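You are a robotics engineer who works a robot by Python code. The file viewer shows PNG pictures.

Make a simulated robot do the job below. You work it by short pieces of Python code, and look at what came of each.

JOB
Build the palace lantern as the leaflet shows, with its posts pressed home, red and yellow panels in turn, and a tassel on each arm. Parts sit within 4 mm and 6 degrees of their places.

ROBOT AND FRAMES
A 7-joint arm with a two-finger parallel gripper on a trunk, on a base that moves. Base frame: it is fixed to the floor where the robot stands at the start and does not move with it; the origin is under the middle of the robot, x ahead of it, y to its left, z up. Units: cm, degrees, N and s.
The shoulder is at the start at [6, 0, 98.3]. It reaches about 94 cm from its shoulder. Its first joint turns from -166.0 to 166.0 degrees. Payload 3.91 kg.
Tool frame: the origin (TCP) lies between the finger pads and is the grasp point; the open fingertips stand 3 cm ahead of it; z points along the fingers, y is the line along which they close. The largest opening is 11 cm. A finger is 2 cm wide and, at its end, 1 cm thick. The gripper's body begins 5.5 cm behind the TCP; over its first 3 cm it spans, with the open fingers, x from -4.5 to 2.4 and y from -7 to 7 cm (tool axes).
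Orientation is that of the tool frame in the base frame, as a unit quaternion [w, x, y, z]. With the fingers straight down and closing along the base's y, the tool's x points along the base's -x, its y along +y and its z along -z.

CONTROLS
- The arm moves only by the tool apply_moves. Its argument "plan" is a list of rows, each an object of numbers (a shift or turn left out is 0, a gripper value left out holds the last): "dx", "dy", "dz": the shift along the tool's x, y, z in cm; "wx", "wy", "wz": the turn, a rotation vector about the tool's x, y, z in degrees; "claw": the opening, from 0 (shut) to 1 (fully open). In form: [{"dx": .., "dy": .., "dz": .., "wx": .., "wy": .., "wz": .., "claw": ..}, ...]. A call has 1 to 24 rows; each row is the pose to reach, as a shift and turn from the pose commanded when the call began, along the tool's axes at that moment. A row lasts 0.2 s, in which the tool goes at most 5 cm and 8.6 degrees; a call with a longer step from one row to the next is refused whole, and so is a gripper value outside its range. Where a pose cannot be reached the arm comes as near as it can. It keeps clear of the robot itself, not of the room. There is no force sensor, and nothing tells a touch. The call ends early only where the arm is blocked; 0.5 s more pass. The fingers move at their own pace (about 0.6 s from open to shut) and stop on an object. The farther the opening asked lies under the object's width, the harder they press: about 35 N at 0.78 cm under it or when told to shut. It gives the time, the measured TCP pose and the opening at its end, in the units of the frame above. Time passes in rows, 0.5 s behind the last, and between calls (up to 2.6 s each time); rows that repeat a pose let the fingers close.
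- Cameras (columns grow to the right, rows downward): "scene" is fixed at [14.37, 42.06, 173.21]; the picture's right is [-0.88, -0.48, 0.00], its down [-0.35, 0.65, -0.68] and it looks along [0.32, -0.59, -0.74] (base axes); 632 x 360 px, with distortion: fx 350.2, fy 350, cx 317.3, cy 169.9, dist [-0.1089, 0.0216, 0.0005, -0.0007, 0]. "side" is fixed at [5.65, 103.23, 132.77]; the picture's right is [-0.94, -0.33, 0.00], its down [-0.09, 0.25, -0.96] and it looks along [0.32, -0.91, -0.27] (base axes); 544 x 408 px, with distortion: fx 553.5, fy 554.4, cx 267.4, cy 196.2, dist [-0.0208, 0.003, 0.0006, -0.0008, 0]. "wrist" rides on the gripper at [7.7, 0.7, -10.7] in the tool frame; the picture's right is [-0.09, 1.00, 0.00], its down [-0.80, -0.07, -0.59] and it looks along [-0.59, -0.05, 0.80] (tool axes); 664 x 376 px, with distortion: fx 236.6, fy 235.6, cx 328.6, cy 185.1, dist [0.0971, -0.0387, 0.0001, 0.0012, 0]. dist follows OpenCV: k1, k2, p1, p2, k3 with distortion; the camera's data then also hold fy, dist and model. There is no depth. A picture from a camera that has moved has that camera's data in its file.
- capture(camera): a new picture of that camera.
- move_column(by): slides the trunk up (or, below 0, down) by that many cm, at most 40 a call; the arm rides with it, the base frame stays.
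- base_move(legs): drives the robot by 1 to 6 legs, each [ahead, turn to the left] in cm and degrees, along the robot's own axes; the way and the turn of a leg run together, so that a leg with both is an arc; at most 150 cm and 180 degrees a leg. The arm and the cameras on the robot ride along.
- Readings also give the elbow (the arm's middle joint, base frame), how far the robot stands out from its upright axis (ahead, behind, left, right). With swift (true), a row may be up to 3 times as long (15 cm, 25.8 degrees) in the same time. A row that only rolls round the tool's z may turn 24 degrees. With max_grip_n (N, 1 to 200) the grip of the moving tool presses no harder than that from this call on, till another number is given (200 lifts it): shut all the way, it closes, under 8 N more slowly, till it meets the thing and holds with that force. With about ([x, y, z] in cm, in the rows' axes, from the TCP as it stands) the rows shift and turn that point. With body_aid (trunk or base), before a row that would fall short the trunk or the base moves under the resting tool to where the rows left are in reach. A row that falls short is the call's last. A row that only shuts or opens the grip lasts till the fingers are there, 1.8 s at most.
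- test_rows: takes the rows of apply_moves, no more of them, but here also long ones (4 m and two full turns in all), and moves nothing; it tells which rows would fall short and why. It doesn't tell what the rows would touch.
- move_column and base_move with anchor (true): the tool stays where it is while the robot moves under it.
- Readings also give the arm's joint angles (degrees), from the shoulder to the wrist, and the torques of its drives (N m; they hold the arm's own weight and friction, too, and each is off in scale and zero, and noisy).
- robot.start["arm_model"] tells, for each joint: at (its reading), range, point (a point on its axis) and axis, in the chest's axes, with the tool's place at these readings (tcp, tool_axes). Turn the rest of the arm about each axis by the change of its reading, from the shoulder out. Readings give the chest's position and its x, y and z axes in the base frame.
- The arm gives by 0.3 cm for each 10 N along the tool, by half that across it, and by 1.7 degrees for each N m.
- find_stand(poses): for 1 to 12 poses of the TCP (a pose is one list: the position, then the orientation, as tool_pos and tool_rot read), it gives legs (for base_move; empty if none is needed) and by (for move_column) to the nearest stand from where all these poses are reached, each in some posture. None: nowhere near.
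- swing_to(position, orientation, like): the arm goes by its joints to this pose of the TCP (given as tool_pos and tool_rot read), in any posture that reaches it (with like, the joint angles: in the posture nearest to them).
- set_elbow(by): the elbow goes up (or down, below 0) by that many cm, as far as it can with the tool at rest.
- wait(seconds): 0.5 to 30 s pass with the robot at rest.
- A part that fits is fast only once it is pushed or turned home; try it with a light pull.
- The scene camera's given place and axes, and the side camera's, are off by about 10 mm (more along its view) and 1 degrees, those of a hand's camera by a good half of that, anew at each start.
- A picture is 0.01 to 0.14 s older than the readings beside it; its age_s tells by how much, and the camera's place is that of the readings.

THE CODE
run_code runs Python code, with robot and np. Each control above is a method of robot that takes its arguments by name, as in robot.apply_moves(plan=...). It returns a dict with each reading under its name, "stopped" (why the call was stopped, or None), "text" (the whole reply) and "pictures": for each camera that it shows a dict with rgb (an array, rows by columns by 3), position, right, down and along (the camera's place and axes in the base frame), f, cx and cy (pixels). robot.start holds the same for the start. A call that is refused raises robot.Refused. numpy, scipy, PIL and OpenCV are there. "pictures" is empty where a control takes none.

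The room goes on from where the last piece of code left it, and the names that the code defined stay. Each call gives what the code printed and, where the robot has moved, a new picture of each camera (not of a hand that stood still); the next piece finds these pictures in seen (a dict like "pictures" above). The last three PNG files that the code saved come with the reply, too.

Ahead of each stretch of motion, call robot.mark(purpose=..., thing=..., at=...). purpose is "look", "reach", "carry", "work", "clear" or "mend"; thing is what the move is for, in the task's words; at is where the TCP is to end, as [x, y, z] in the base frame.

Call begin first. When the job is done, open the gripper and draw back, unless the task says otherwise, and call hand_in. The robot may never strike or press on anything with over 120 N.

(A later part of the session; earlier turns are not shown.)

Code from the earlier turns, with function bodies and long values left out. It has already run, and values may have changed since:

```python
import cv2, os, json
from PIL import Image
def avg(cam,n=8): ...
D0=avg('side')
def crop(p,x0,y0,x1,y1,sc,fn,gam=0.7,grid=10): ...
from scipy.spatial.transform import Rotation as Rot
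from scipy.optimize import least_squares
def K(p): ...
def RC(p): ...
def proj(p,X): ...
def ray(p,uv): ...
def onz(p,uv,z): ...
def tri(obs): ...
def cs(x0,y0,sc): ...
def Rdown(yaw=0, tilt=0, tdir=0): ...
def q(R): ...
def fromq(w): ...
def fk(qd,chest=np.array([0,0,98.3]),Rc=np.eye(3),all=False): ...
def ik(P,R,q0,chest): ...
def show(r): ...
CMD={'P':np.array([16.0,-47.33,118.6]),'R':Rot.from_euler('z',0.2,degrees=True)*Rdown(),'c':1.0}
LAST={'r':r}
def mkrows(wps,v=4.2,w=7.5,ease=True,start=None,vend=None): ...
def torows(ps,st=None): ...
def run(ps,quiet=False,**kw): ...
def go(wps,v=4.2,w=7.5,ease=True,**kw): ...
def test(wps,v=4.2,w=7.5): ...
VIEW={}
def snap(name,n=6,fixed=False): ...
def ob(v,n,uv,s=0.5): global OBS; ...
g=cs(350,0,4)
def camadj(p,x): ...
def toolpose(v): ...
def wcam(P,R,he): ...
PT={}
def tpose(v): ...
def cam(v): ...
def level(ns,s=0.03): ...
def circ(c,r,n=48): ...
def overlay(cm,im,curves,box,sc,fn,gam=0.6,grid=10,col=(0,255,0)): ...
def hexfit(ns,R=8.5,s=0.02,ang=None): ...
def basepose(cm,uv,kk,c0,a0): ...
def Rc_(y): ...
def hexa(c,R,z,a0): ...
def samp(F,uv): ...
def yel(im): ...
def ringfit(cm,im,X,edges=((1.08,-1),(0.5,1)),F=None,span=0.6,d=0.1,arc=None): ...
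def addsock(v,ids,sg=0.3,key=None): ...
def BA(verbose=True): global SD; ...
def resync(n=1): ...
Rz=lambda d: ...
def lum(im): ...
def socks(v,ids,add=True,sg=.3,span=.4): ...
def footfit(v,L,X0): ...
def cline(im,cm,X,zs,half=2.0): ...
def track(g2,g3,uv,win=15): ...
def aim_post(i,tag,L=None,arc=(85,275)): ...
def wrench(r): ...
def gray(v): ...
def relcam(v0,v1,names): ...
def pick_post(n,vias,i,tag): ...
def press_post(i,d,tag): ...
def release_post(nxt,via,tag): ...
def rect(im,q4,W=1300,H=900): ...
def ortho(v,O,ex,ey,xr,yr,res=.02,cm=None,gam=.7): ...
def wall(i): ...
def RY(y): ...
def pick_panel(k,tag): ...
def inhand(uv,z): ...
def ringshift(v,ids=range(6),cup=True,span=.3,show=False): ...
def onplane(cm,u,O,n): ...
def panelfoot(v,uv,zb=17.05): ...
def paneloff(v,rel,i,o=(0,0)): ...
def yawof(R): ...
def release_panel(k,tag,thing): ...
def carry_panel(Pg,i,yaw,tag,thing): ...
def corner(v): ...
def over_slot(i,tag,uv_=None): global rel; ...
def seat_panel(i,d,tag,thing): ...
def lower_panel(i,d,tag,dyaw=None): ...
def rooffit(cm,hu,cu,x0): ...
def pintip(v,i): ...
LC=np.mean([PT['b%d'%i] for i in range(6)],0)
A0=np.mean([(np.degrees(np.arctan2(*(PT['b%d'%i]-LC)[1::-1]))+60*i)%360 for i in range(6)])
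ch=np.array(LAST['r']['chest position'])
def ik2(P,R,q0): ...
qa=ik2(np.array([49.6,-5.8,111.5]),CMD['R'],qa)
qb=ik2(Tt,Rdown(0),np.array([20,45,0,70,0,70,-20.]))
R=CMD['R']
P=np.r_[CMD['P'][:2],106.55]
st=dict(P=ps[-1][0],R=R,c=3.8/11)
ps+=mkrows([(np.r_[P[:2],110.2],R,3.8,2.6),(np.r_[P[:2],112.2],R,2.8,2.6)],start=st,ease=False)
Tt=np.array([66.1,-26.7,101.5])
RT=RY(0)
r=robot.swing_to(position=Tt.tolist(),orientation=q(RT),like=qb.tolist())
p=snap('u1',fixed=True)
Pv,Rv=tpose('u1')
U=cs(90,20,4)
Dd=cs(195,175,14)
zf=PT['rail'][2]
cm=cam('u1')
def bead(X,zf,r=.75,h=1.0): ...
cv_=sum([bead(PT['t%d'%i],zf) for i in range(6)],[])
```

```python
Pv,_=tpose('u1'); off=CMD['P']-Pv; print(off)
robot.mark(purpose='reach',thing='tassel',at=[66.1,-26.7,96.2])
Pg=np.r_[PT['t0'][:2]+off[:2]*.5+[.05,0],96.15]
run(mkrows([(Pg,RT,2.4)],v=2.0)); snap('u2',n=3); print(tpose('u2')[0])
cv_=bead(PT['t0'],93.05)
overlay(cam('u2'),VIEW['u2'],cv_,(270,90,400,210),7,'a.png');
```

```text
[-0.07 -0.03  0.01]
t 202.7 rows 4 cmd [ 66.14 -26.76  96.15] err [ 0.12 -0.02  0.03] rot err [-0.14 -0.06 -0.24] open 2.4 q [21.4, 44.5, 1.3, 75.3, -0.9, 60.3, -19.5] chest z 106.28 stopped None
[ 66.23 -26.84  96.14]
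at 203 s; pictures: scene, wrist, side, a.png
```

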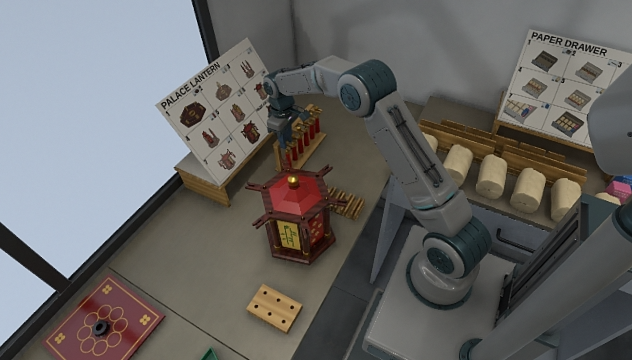

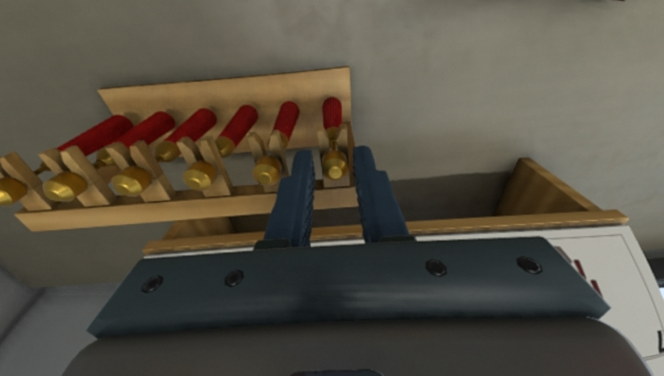

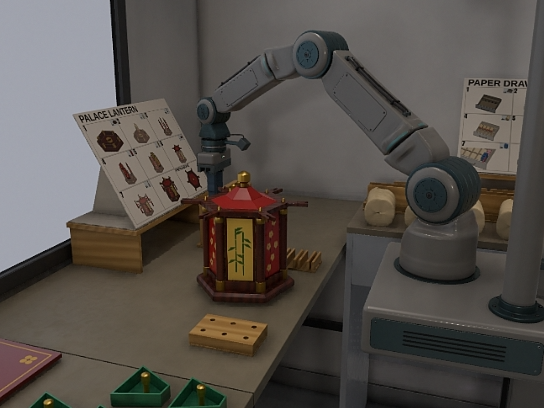

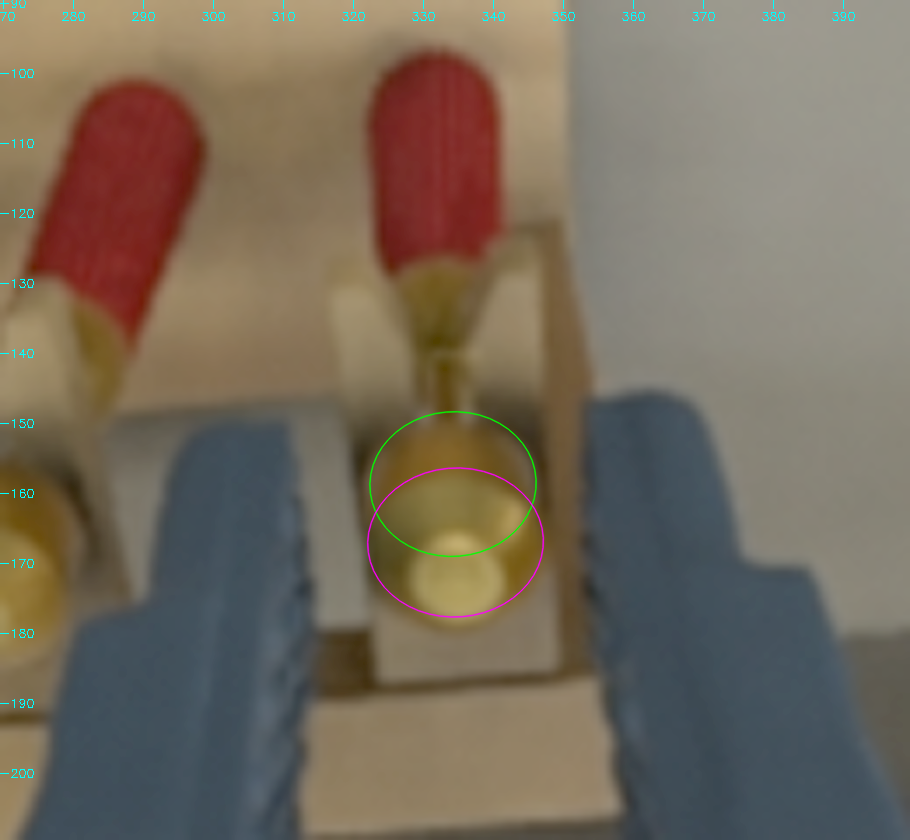

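```python
Pg=CMD['P']+[-.05,.09,.1]
run([(Pg,RT,1.7/11),(Pg,RT,0),(Pg,RT,0)]); snap('gT0',n=3); print(tpose('gT0')[0]); assert 1.2<LAST['r']['opening']<1.62
ZF=99.93
def armdir(i): t=np.radians(A0-60*i); return np.array([np.cos(t),np.sin(t),0])
def armpt(i,r_,z): return np.r_[LC[:2],z]+armdir(i)*r_
zt0=tpose('gT0')[0][2]-93.05   # TCP above the bead's underside
robot.mark(purpose='carry',thing='tassel',at=armpt(4,11.7,ZF+zt0).round(1).tolist())
T=armpt(4,15.1,ZF+zt0+.45); RA=RY(A0-240)
go([(Pg+[0,0,.45],RT,0,.5),(Pg+[-1.2,0,.5],RT,0,1),(Pg+[-3.6,0,.55],RT,0,1.6),([61.9,-22,102.4],RY(-28),0,3),(T,RA,0,2.4)],ease=False); snap('hT0',fixed=True); print(tpose('hT0')[0])
def forkcurve(i,z=None):
    z=z or ZF; e_=armdir(i); n_=np.cross([0,0,1],e_); O=np.r_[LC[:2],z]
    return np.array([O+e_*a_+n_*b_ for a_,b_ in [(9.5,.9),(13.9,.9),(13.9,.6),(13.2,.25),(11.5,.25),(11.5,-.25),(13.2,-.25),(13.9,-.6),(13.9,-.9),(9.5,-.9)]])
overlay(cam('hT0'),VIEW['hT0'],[forkcurve(4)],(260,20,410,210),6,'a.png')
c=[crop(VIEW[v],300,85,365,200,7,'b.png') for v in ('gT0','hT0')]; Image.fromarray(np.hstack(c)).save('b.png')
crop(VIEW['hT0_s'],250,125,330,205,11,'c.png');
```

```text
t 203.4 rows 3 cmd [ 66.09 -26.67  96.25] err [ 0.06 -0.11  0.2 ] rot err [-0.14 -0.06 -0.13] open 1.44 q [21.3, 44.3, 1.3, 75.5, -0.9, 60.3, -19.5] chest z 106.28 stopped None
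[ 66.13 -26.75  96.36]
t 205.9 rows 10 cmd [ 60.12 -16.6  103.69] err [-0.06  0.03  0.08] rot err [0.11 0.02 0.09] open 1.44 q [6.4, 27.1, -8.3, 93.3, 4.6, 60.0, 29.9] chest z 106.28 stopped None
[ 60.09 -16.56 103.68]
at 206 s; pictures: scene, wrist, side, a.png, b.png, c.png
```

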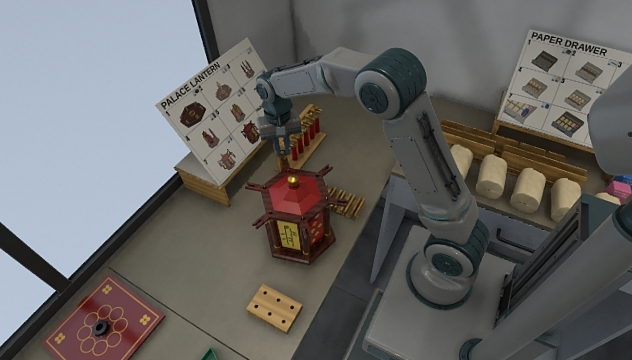

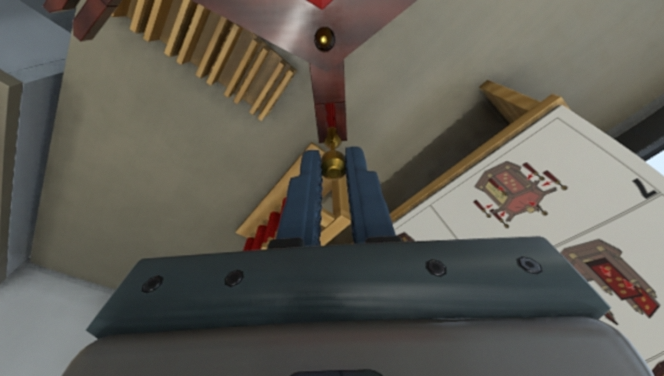

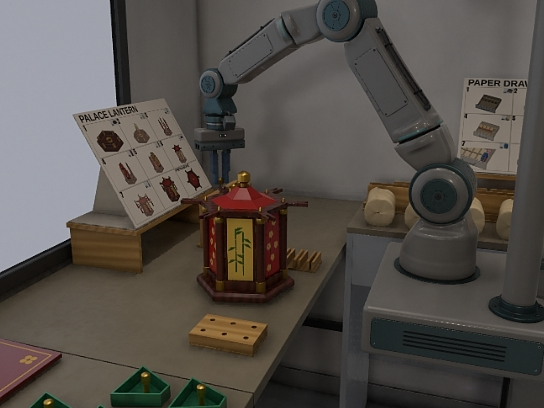

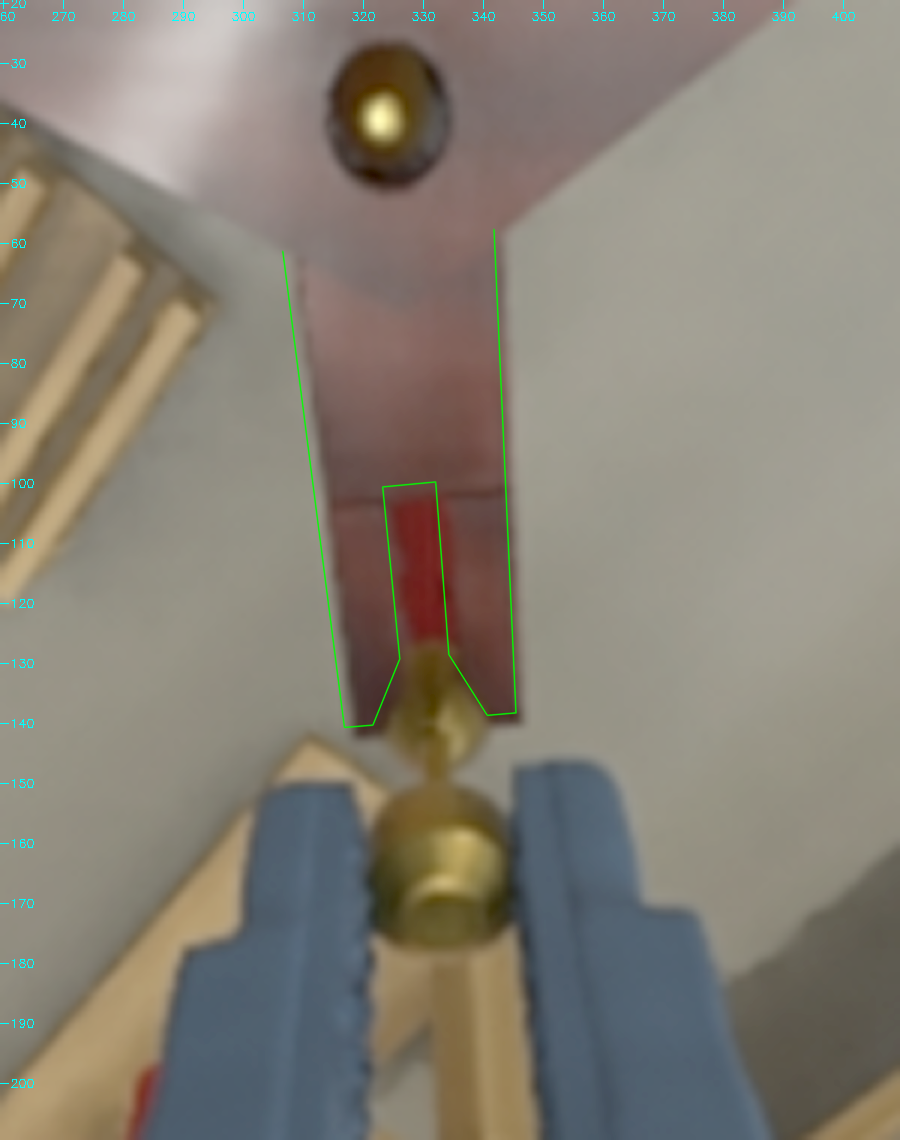

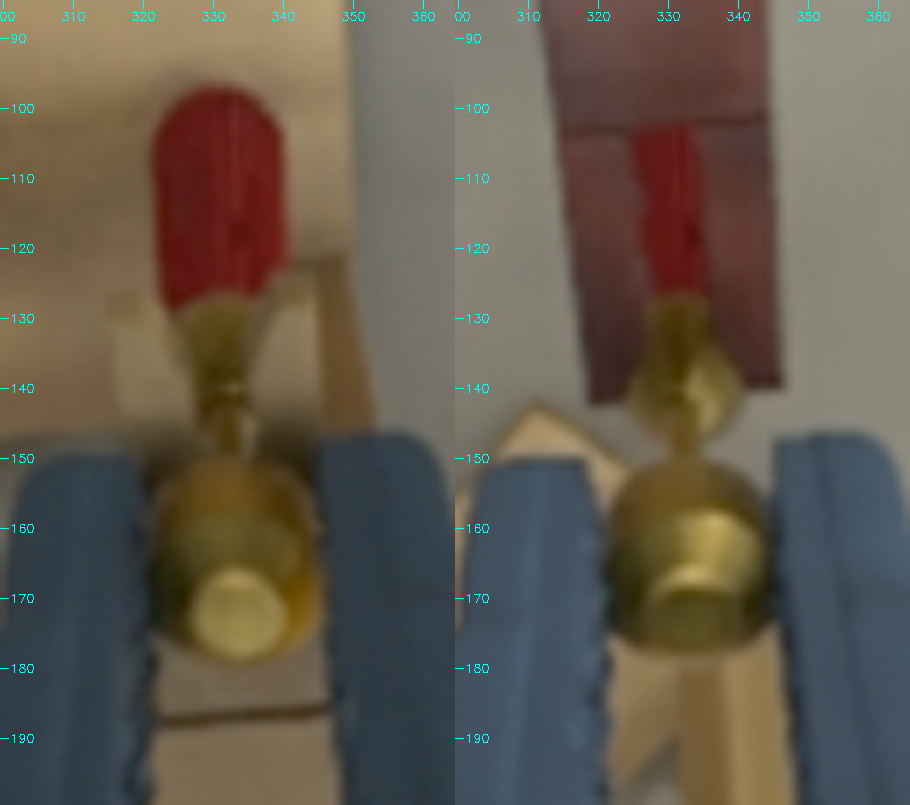

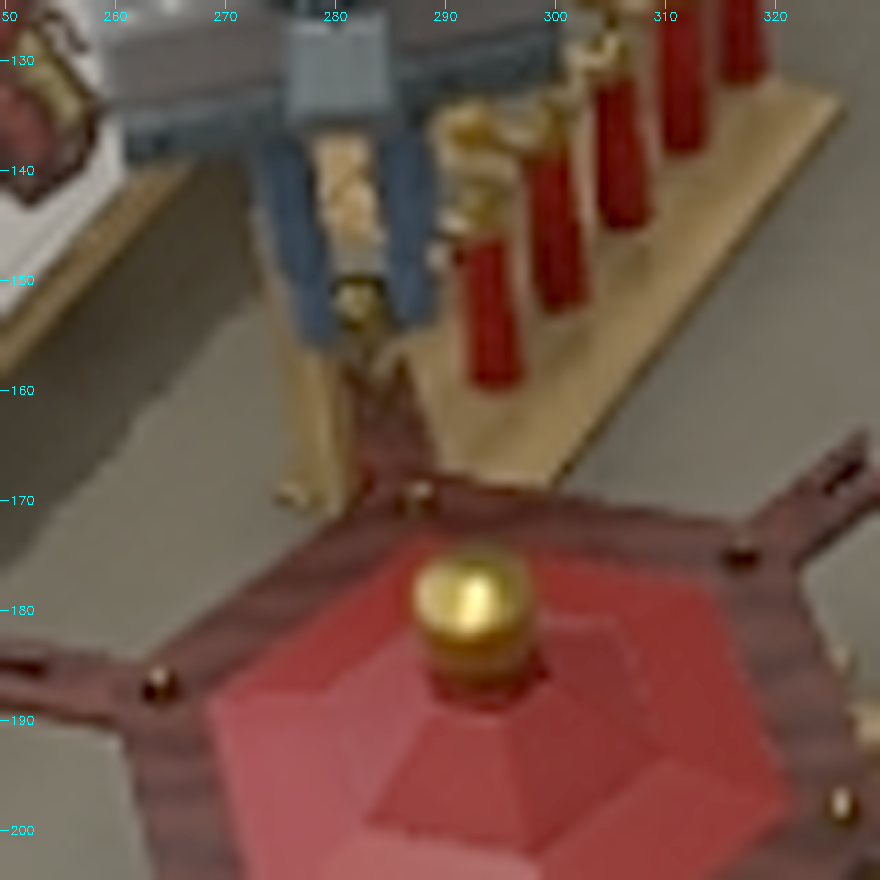

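```python
c_=cam('hT0')
P,R=tpose('hT0')
print(P, armpt(4,15.1,0), np.linalg.norm(P[:2]-LC[:2]))
overlay(c_,VIEW['hT0'],[forkcurve(4)]+bead(P,P[2]-zt0),(240,120,440,320),5,'a.png')
Image.fromarray(cv2.resize(VIEW['hT0_d']['rgb'],None,fx=2,fy=2,interpolation=cv2.INTER_CUBIC).astype(np.uint8)).save('b.png')
Image.fromarray(cv2.resize(VIEW['hT0']['rgb'],None,fx=2,fy=2,interpolation=cv2.INTER_CUBIC).astype(np.uint8)).save('c.png')
```

```text
[ 60.09 -16.56 103.68] [ 60.12 -16.6    0.  ] 15.053826470499898
at 206 s; pictures: a.png, b.png, c.png
```

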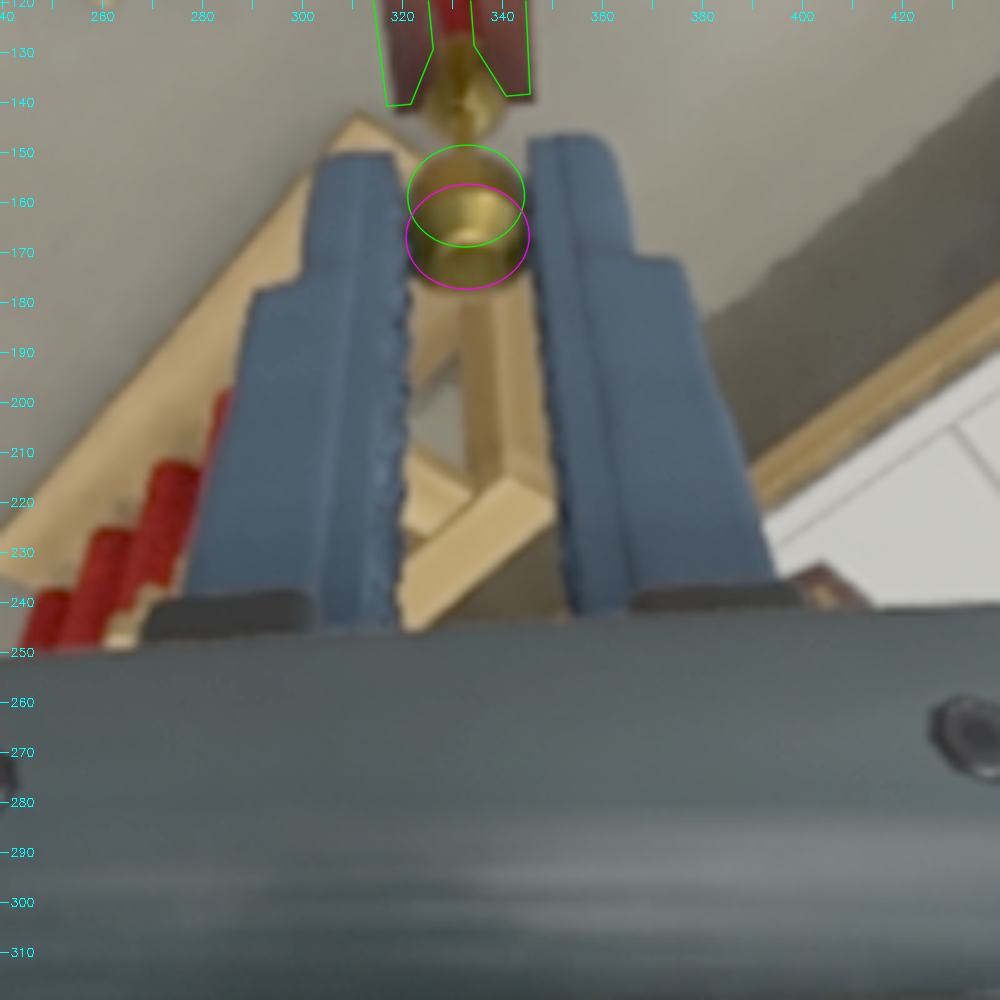

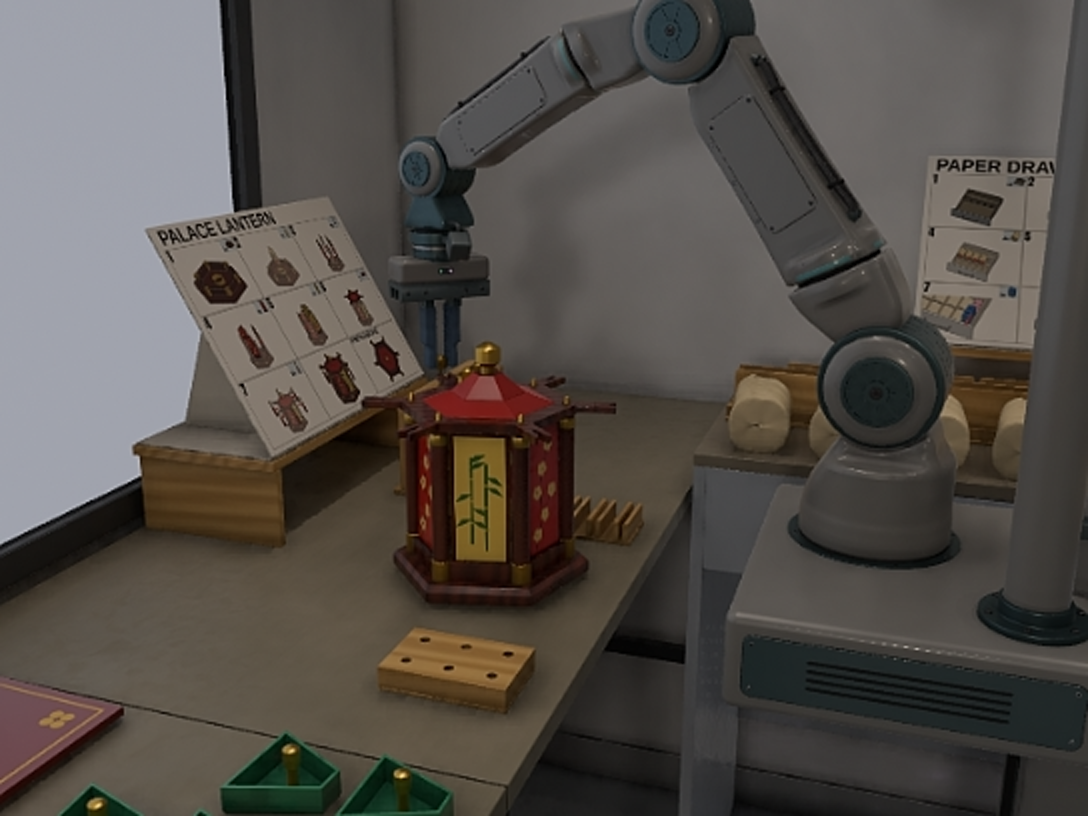

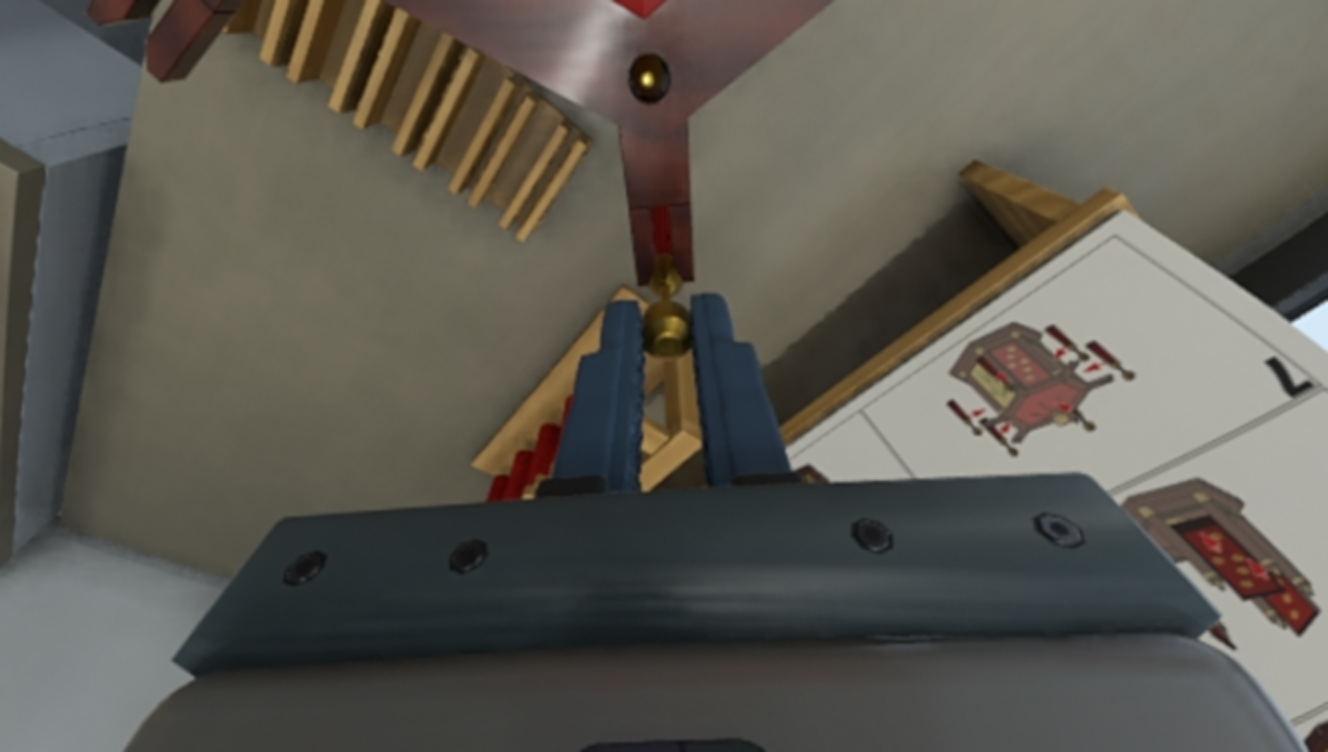

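```python
overlay(c_,VIEW['hT0'],[],(300,60,370,160),12,'a.png',gam=0.55)
def polar(X,i):
    d=np.atleast_2d(X)[:,:2]-LC[:2]; e_=armdir(i)[:2]; n_=np.array([-e_[1],e_[0]]); return np.c_[d@e_,d@n_]
print(polar(onz(c_,np.array([[325,103.5],[334,103],[319,141.5],[346.5,140],[325,39]]),ZF),4))
```

```text
[[11.67 -0.16]
 [11.69  0.35]
 [13.97 -0.77]
 [14.03  0.96]
 [ 8.65  0.13]]
at 206 s; pictures: a.png
```

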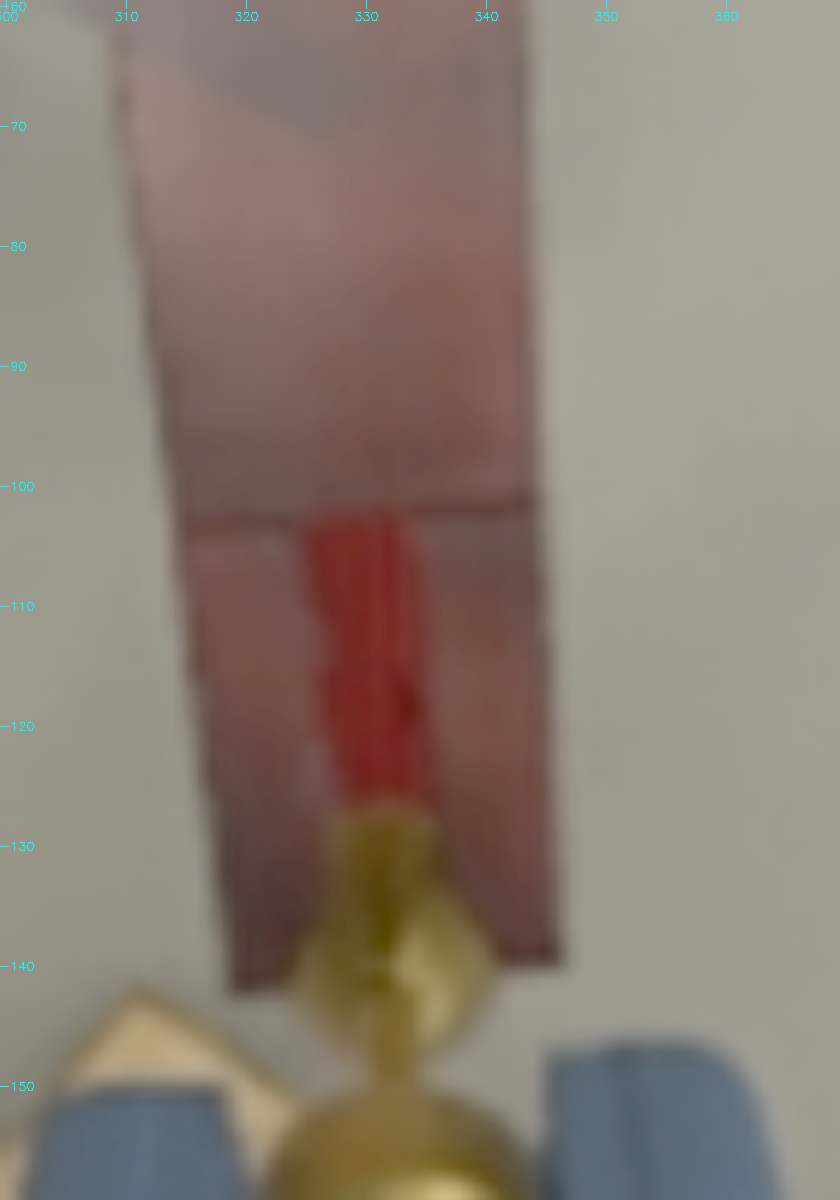

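```python
def armq(i,r_,z,n=0.): return armpt(i,r_,z)+np.cross([0,0,1],armdir(i))*n
print(polar(P,4))
tgt=armq(4,11.9,103.3,0.07)
robot.mark(purpose="carry",thing="tassel",at=tgt.tolist())
ps=[(armq(4,r_,z_,0.07),RA,0.) for r_,z_ in [(14.5,103.69),(13.6,103.69),(12.7,103.69),(12.1,103.66),(11.9,103.55),(11.9,103.32)]]
r=run(ps)
snap('iT0',fixed=True)
c_=cam('iT0'); P,R=tpose('iT0'); print(P,polar(P,4))
overlay(c_,VIEW['iT0'],[forkcurve(4)]+bead(P,P[2]-zt0),(270,100,400,230),8,'a.png')
```

```text
[[15.05 -0.  ]]
t 207.5 rows 6 cmd [ 57.94 -14.26 103.32] err [ 0.   -0.02 -0.03] rot err [0.01 0.07 0.09] open 1.44 q [4.1, 23.9, -8.1, 99.0, 4.1, 57.5, 32.3] chest z 106.28 stopped None
[ 57.88 -14.25 103.25] [[11.85  0.04]]
at 207 s; pictures: scene, wrist, side, a.png
```

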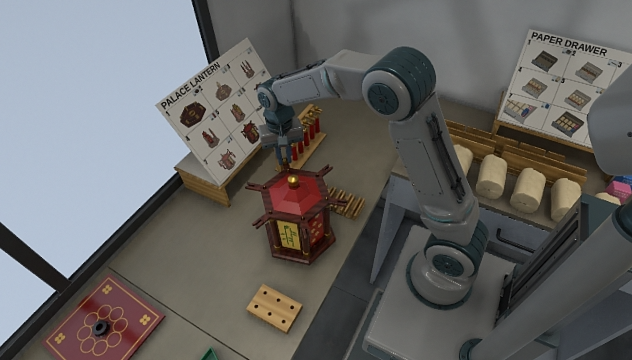

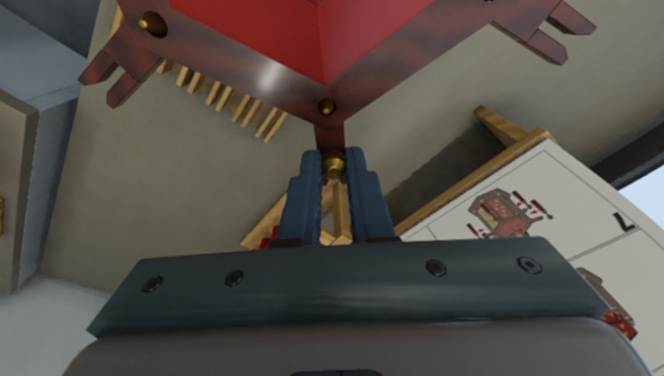

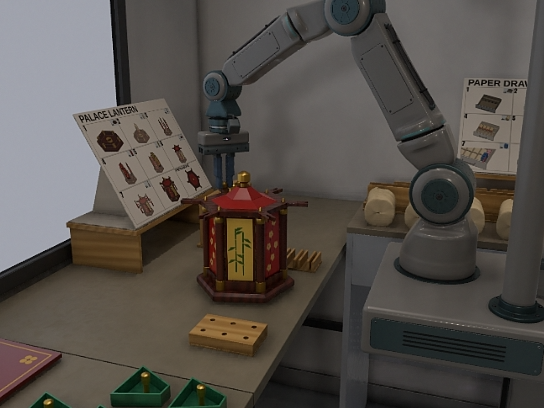

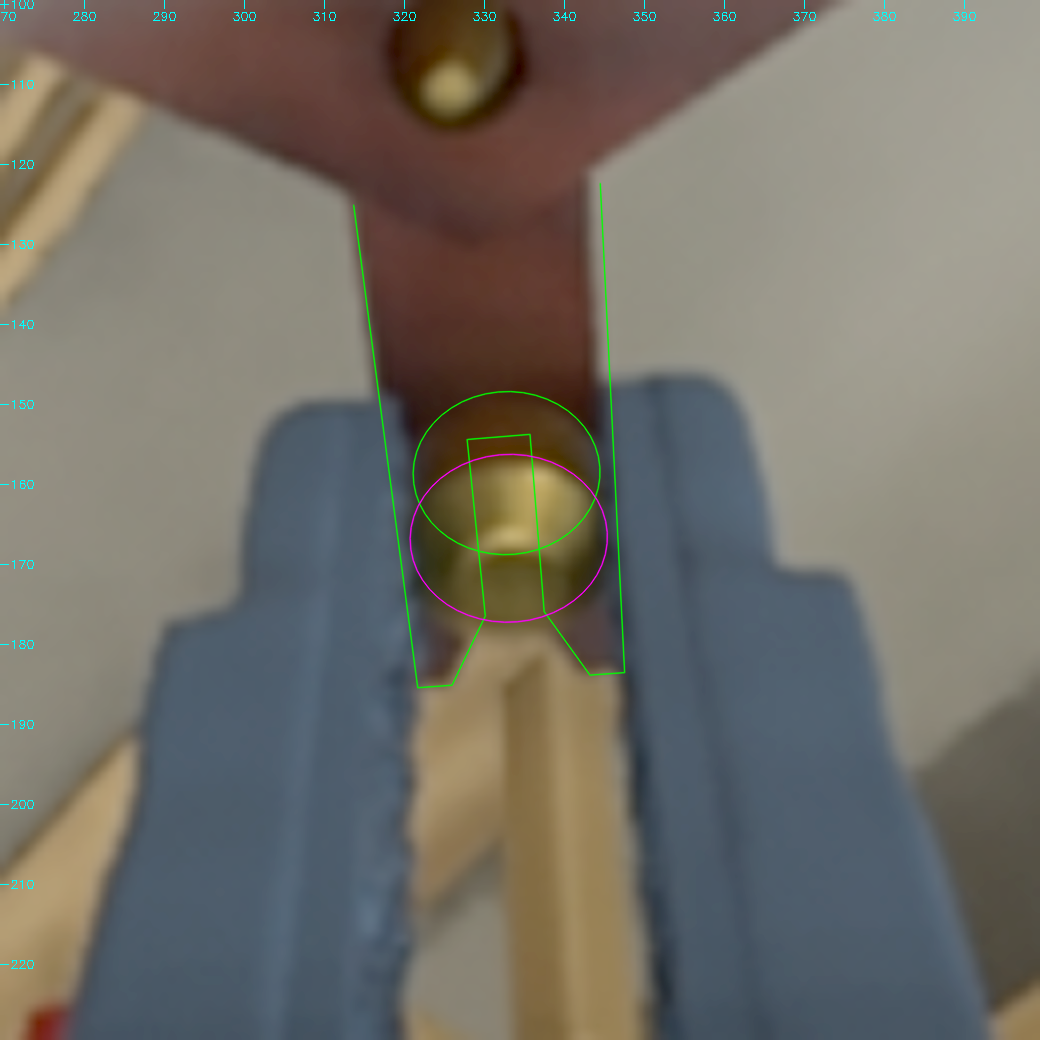

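```python
def shift(a,b,box):
    x0,y0,x1,y1=box
    A=cv2.cvtColor(np.asarray(a['rgb'],np.float32),cv2.COLOR_RGB2GRAY)[y0:y1,x0:x1]; B=cv2.cvtColor(np.asarray(b['rgb'],np.float32),cv2.COLOR_RGB2GRAY)[y0:y1,x0:x1]
    W=np.eye(2,3,dtype=np.float32)
    cc,W=cv2.findTransformECC(A,B,W,cv2.MOTION_TRANSLATION,(3,200,1e-6),None,1)
    return W[:,2],cc
print('side body',shift(VIEW['hT0_d'],VIEW['iT0_d'],(205,215,290,305)))
print('side roof',shift(VIEW['hT0_d'],VIEW['iT0_d'],(238,185,312,222)))
print('side ref',shift(VIEW['hT0_d'],VIEW['iT0_d'],(185,310,270,360)))
print('scene',shift(VIEW['hT0_s'],VIEW['iT0_s'],(250,190,340,268)))
print('scene ref',shift(VIEW['hT0_s'],VIEW['iT0_s'],(245,280,305,335)))
for v in ['hT0','iT0']:
    c_=cam(v)
    overlay(c_,VIEW[v],[forkcurve(i) for i in (3,4,5)]+[circ(armpt(i,8.5,ZF),.5) for i in (3,4,5)],(60,0,620,200),2,v+'.png')
```

```text
side body (array([-0., -0.], dtype=float32), 0.9994107701855791)
side roof (array([-0.01, -0.01], dtype=float32), 0.9977156217760248)
side ref (array([0., 0.], dtype=float32), 0.9994929424694685)
scene (array([ 0., -0.], dtype=float32), 0.9980362031505118)
scene ref (array([-0.  ,  0.01], dtype=float32), 0.9992347059464964)
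at 207 s; pictures: hT0.png, iT0.png
```

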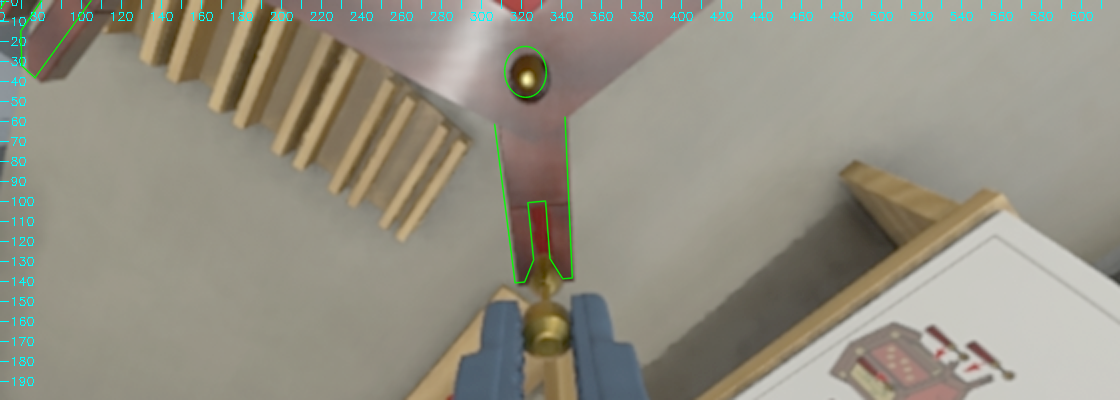

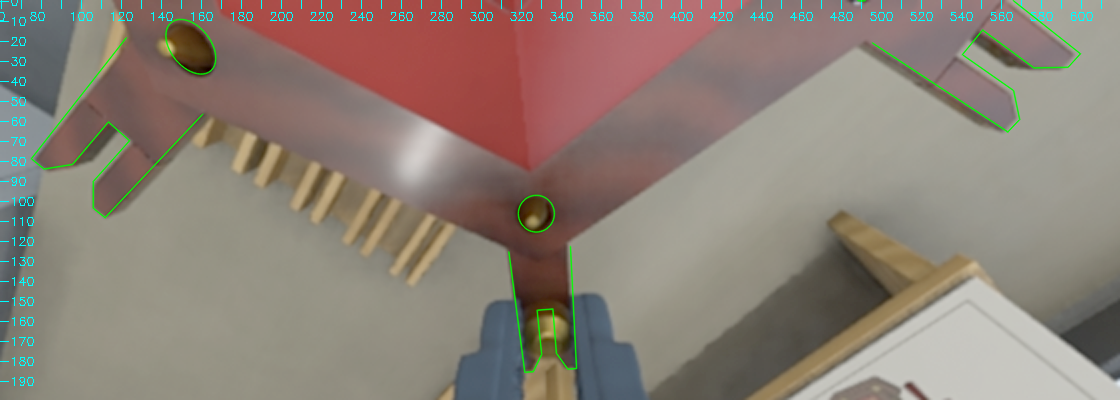

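```python
RT=RY(0)
def release_rows(op=2.6): return [(CMD['P'].copy(),CMD['R'],op/11.)]
P0=CMD['P'].copy()
robot.mark(purpose="clear",thing="tassel",at=(P0+[0,0,2.6]).tolist())
run(release_rows()+[(P0+[0,0,0.9],RA,2.6/11),(P0+[0,0,2.6],RA,2.6/11)])
snap('oT0',3)
pre=np.r_[PT['t1'][:2],100.0]
robot.mark(purpose="reach",thing="tassel",at=[pre[0],pre[1],96.25])
wps=[(armq(4,16.5,105.6),RY(-33),2.6),(pre+[-0.3,0.8,2.2],RY(-4),2.6),(pre,RT,2.6)]
go(wps)
snap('u3',fixed=True)
c_=cam('oT0'); overlay(c_,VIEW['oT0'],[forkcurve(4)]+bead(armq(4,11.85,0),ZF),(270,90,400,220),7,'a.png')
c_=cam('u3'); overlay(c_,VIEW['u3'],sum([bead(PT['t%d'%k],93.05) for k in range(1,6)],[]),(130,70,400,220),4,'b.png')
```

```text
t 208.8 rows 3 cmd [ 57.94 -14.26 105.92] err [ 0.03 -0.03  0.09] rot err [0.05 0.17 0.09] open 2.54 q [4.0, 22.3, -8.3, 96.7, 3.7, 61.3, 32.4] chest z 106.27 stopped None
t 210.9 rows 8 cmd [ 66.16 -31.   100.  ] err [-0.11 -0.02  0.02] rot err [-0.02 -0.06 -0.01] open 2.54 q [24.2, 44.6, -0.1, 68.5, 0.4, 66.9, -24.1] chest z 106.28 stopped None
at 211 s; pictures: scene, wrist, side, a.png, b.png
```

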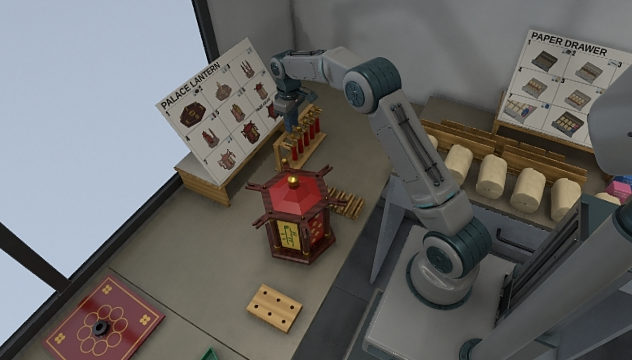

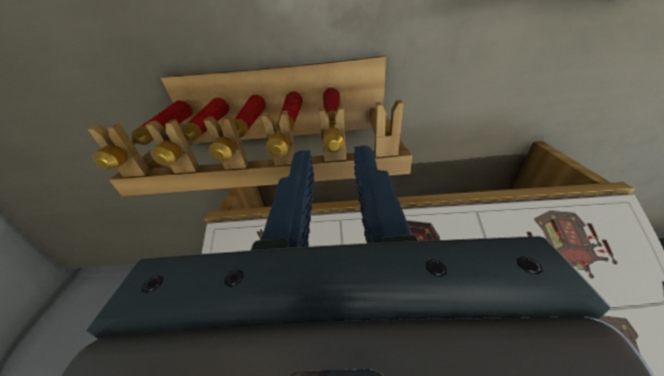

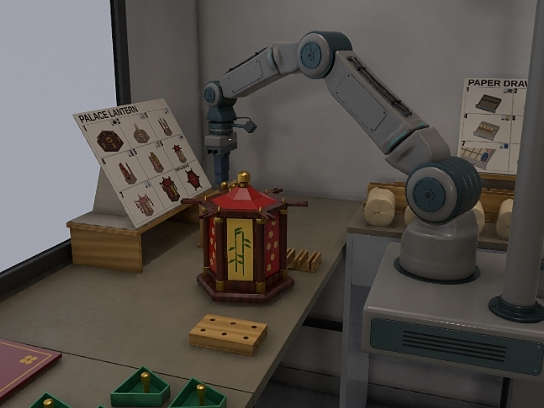

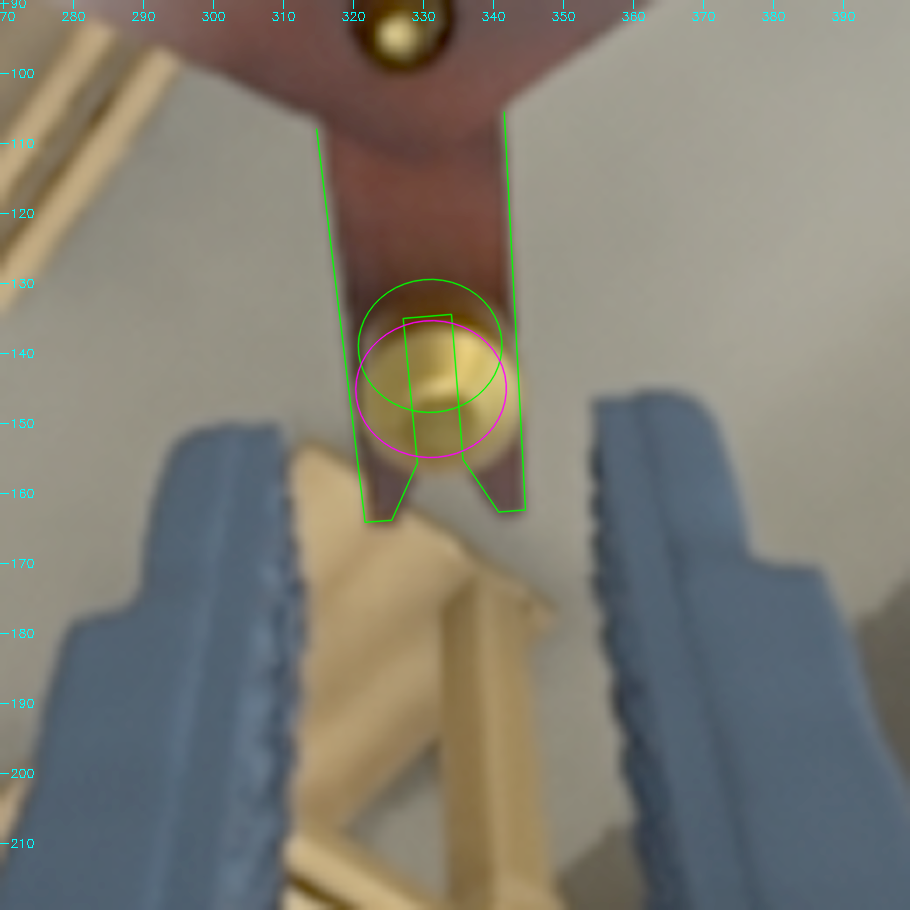

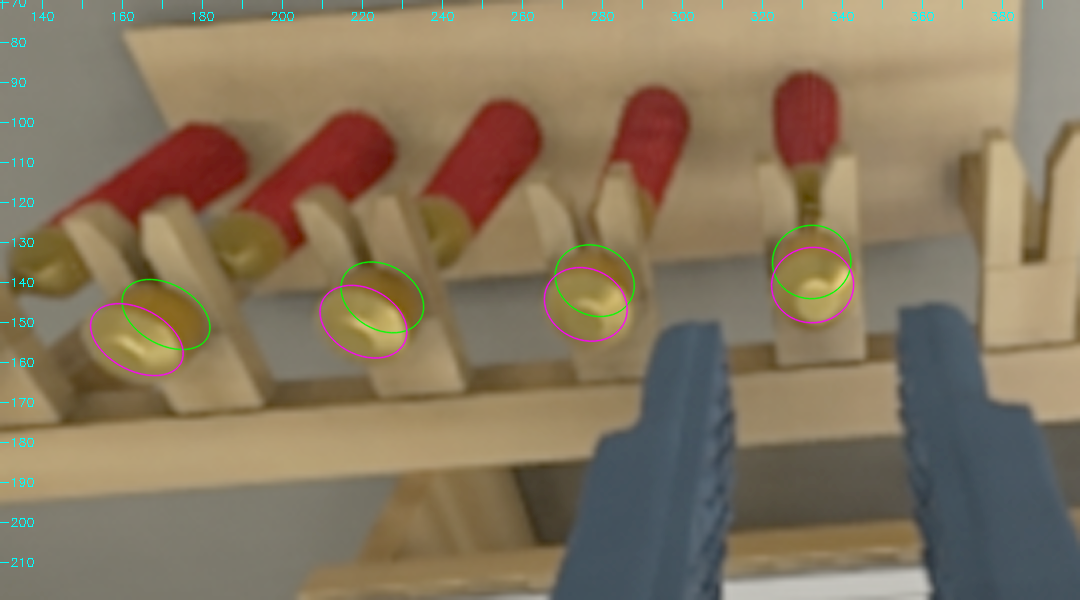

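```python
g=np.r_[PT['t1'][:2]+[0.06,0.0],96.25]
ps=mkrows([(g,RT,2.6)],v=1.8)+[(g,RT,1.7/11),(g,RT,0.),(g,RT,0.)]
r=run(ps)
snap('gT1',4); P,R=tpose('gT1'); print(P); zt1=P[2]-93.05
c_=cam('gT1'); overlay(c_,VIEW['gT1'],bead(P,93.05),(280,100,390,210),8,'a.png')
```

```text
t 212.8 rows 7 cmd [ 66.22 -31.    96.25] err [ 0.04 -0.01  0.08] rot err [-0.02 -0.06 -0.13] open 1.47 q [24.1, 46.8, -0.2, 70.6, 0.4, 62.6, -23.9] chest z 106.28 stopped None
[ 66.19 -30.97  96.28]
at 213 s; pictures: scene, wrist, side, a.png
```

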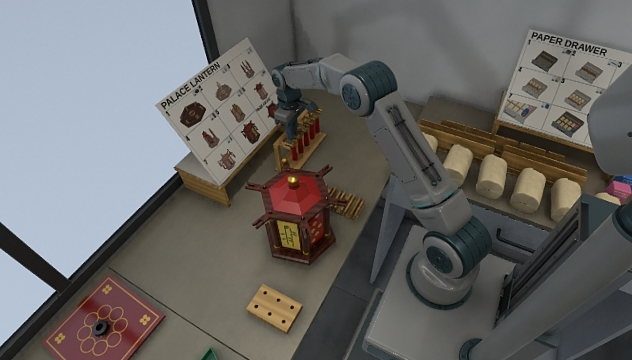

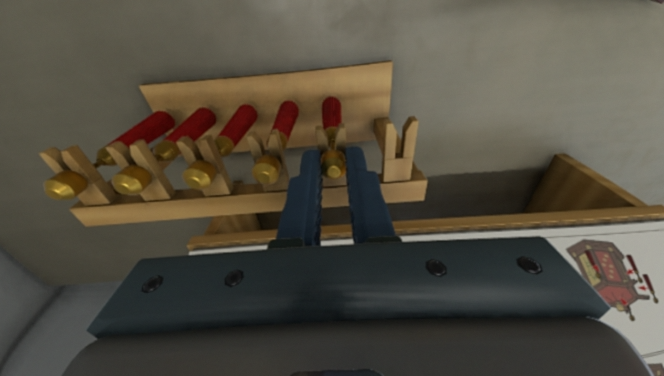

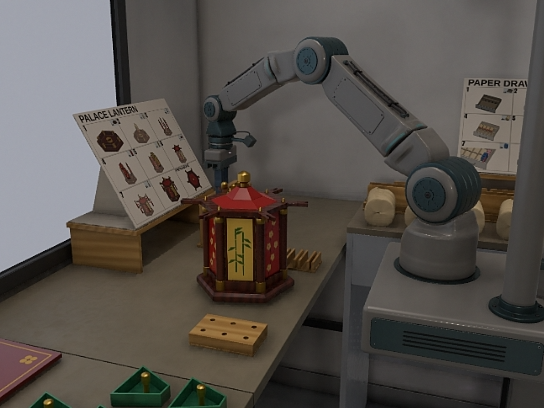

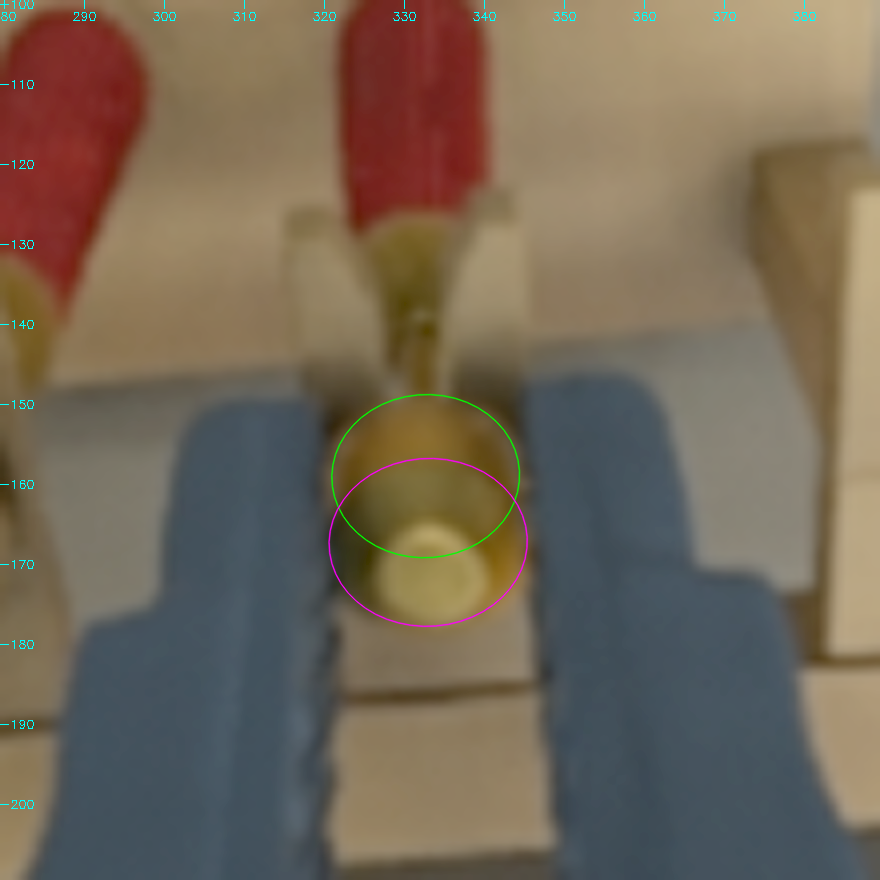

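```python
def outrows():
    g=CMD['P'].copy(); R=CMD['R']
    return [(g+[-0.05,0,0.42],R,0.),(g+[-1.0,0,0.45],R,0.),(g+[-2.3,0,0.45],R,0.)]
def st_of(p): return dict(P=np.array(p[0]),R=p[1],c=p[2])
def mindist(ps,zt=3.3):
    # clearance of hanging tassel to roof arms (xy), rack fork tips
    out=[]
    for P,R,c in ps:
        d=min(np.min(np.linalg.norm(np.array([armpt(i,r_,0)[:2] for r_ in np.arange(8,13.95,.3)])-P[:2],axis=1)) for i in range(6))
        out.append((*np.round(P,1),round(yawof(R),0),round(d,1),round(np.linalg.norm(P[:2]-LC[:2]),1)))
    for o in out: print([float(x) for x in o])
R3=RY(A0-180)
zi=ZF+zt1+0.45
o=outrows()
wps=[([62.4,-30.6,97.6],RT,0,2.0),([62.3,-26.5,101.2],RY(2),0),([63.3,-20.5,zi],RY(6),0),([65.3,-11,zi],RY(11),0),(armq(3,16.3,zi,-1.3),R3,0),(armq(3,15.1,zi),R3,0,1.6)]
ps=o+mkrows(wps,v=4.0,start=st_of(o[-1]))
mindist(ps); print(len(ps),robot.test_rows(plan=torows(ps))['text'])
```

```text
[66.2, -31.0, 96.7, -0.0, 16.9, 30.2]
[65.2, -31.0, 96.7, -0.0, 16.6, 29.7]
[63.9, -31.0, 96.7, -0.0, 16.1, 29.0]
[62.8, -30.8, 97.1, -0.0, 15.7, 28.3]
[62.3, -29.4, 98.9, 1.0, 14.2, 26.8]
[62.3, -26.0, 101.5, 2.0, 10.9, 23.9]
[62.9, -22.6, 103.2, 5.0, 7.9, 21.4]
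[63.6, -19.0, 103.6, 7.0, 5.6, 19.3]
[64.5, -15.3, 103.6, 9.0, 5.4, 17.7]
[65.2, -11.6, 103.6, 11.0, 7.3, 16.7]
[65.5, -7.3, 103.6, 12.0, 5.6, 16.0]
[65.7, -3.5, 103.6, 14.0, 3.1, 16.3]
[65.0, -2.2, 103.6, 14.0, 2.2, 15.8]
[64.2, -2.1, 103.6, 14.0, 1.4, 15.1]
14 every row is in reach
at 213 s; pictures: scene, wrist, side
```

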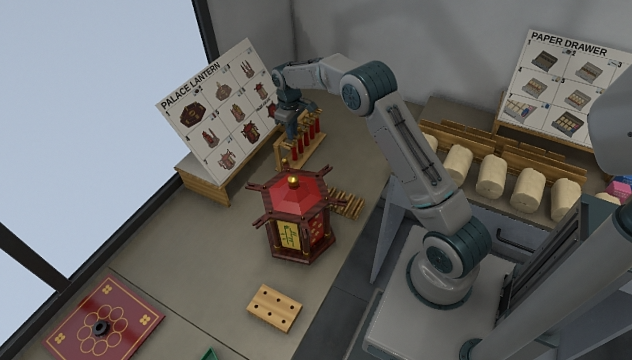

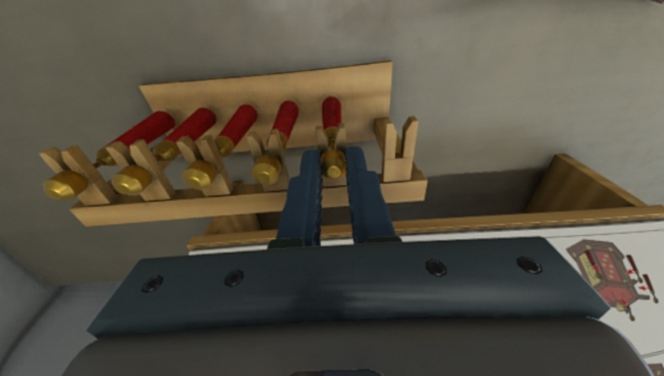

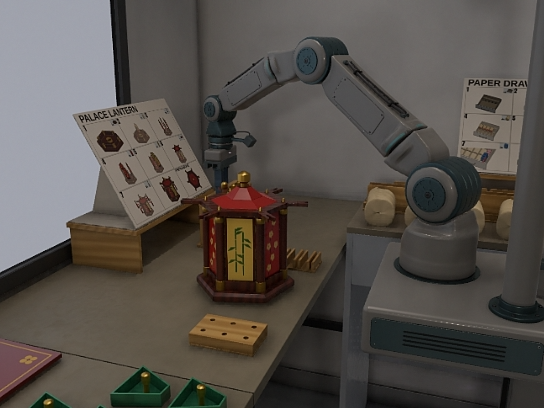

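```python
wps[0]=([62.2,-30.7,97.3],RT,0,2.0); wps[1]=([62.1,-26.5,101.2],RY(2),0)
ps=o+mkrows(wps,v=4.0,start=st_of(o[-1]))
robot.mark(purpose="carry",thing="tassel",at=armq(3,11.9,ZF+zt1).tolist())
r=run(ps)
def chk(name,i,zt):
    snap(name,5,fixed=True); c_=cam(name); P,R=tpose(name); print('TCP',P,'polar',polar(P,i),'bead under z',P[2]-zt)
    overlay(c_,VIEW[name],[forkcurve(i),circ(armpt(i,8.5,ZF),.5)]+bead(P,P[2]-zt),(285,20,385,200),6,'a.png')
    return c_,P
c_,P=chk('hT1',3,zt1)
```

```text
t 216.0 rows 14 cmd [ 64.19  -2.05 103.61] err [-0.15 -0.17  0.03] rot err [-0.02  0.08  0.1 ] open 1.47 q [1.0, 31.1, 5.9, 86.6, -3.1, 62.4, -8.6] chest z 106.28 stopped None
TCP [ 63.98  -2.18 103.59] polar [[14.86 -0.07]] bead under z 100.35553078737313
at 216 s; pictures: scene, wrist, side, a.png
```

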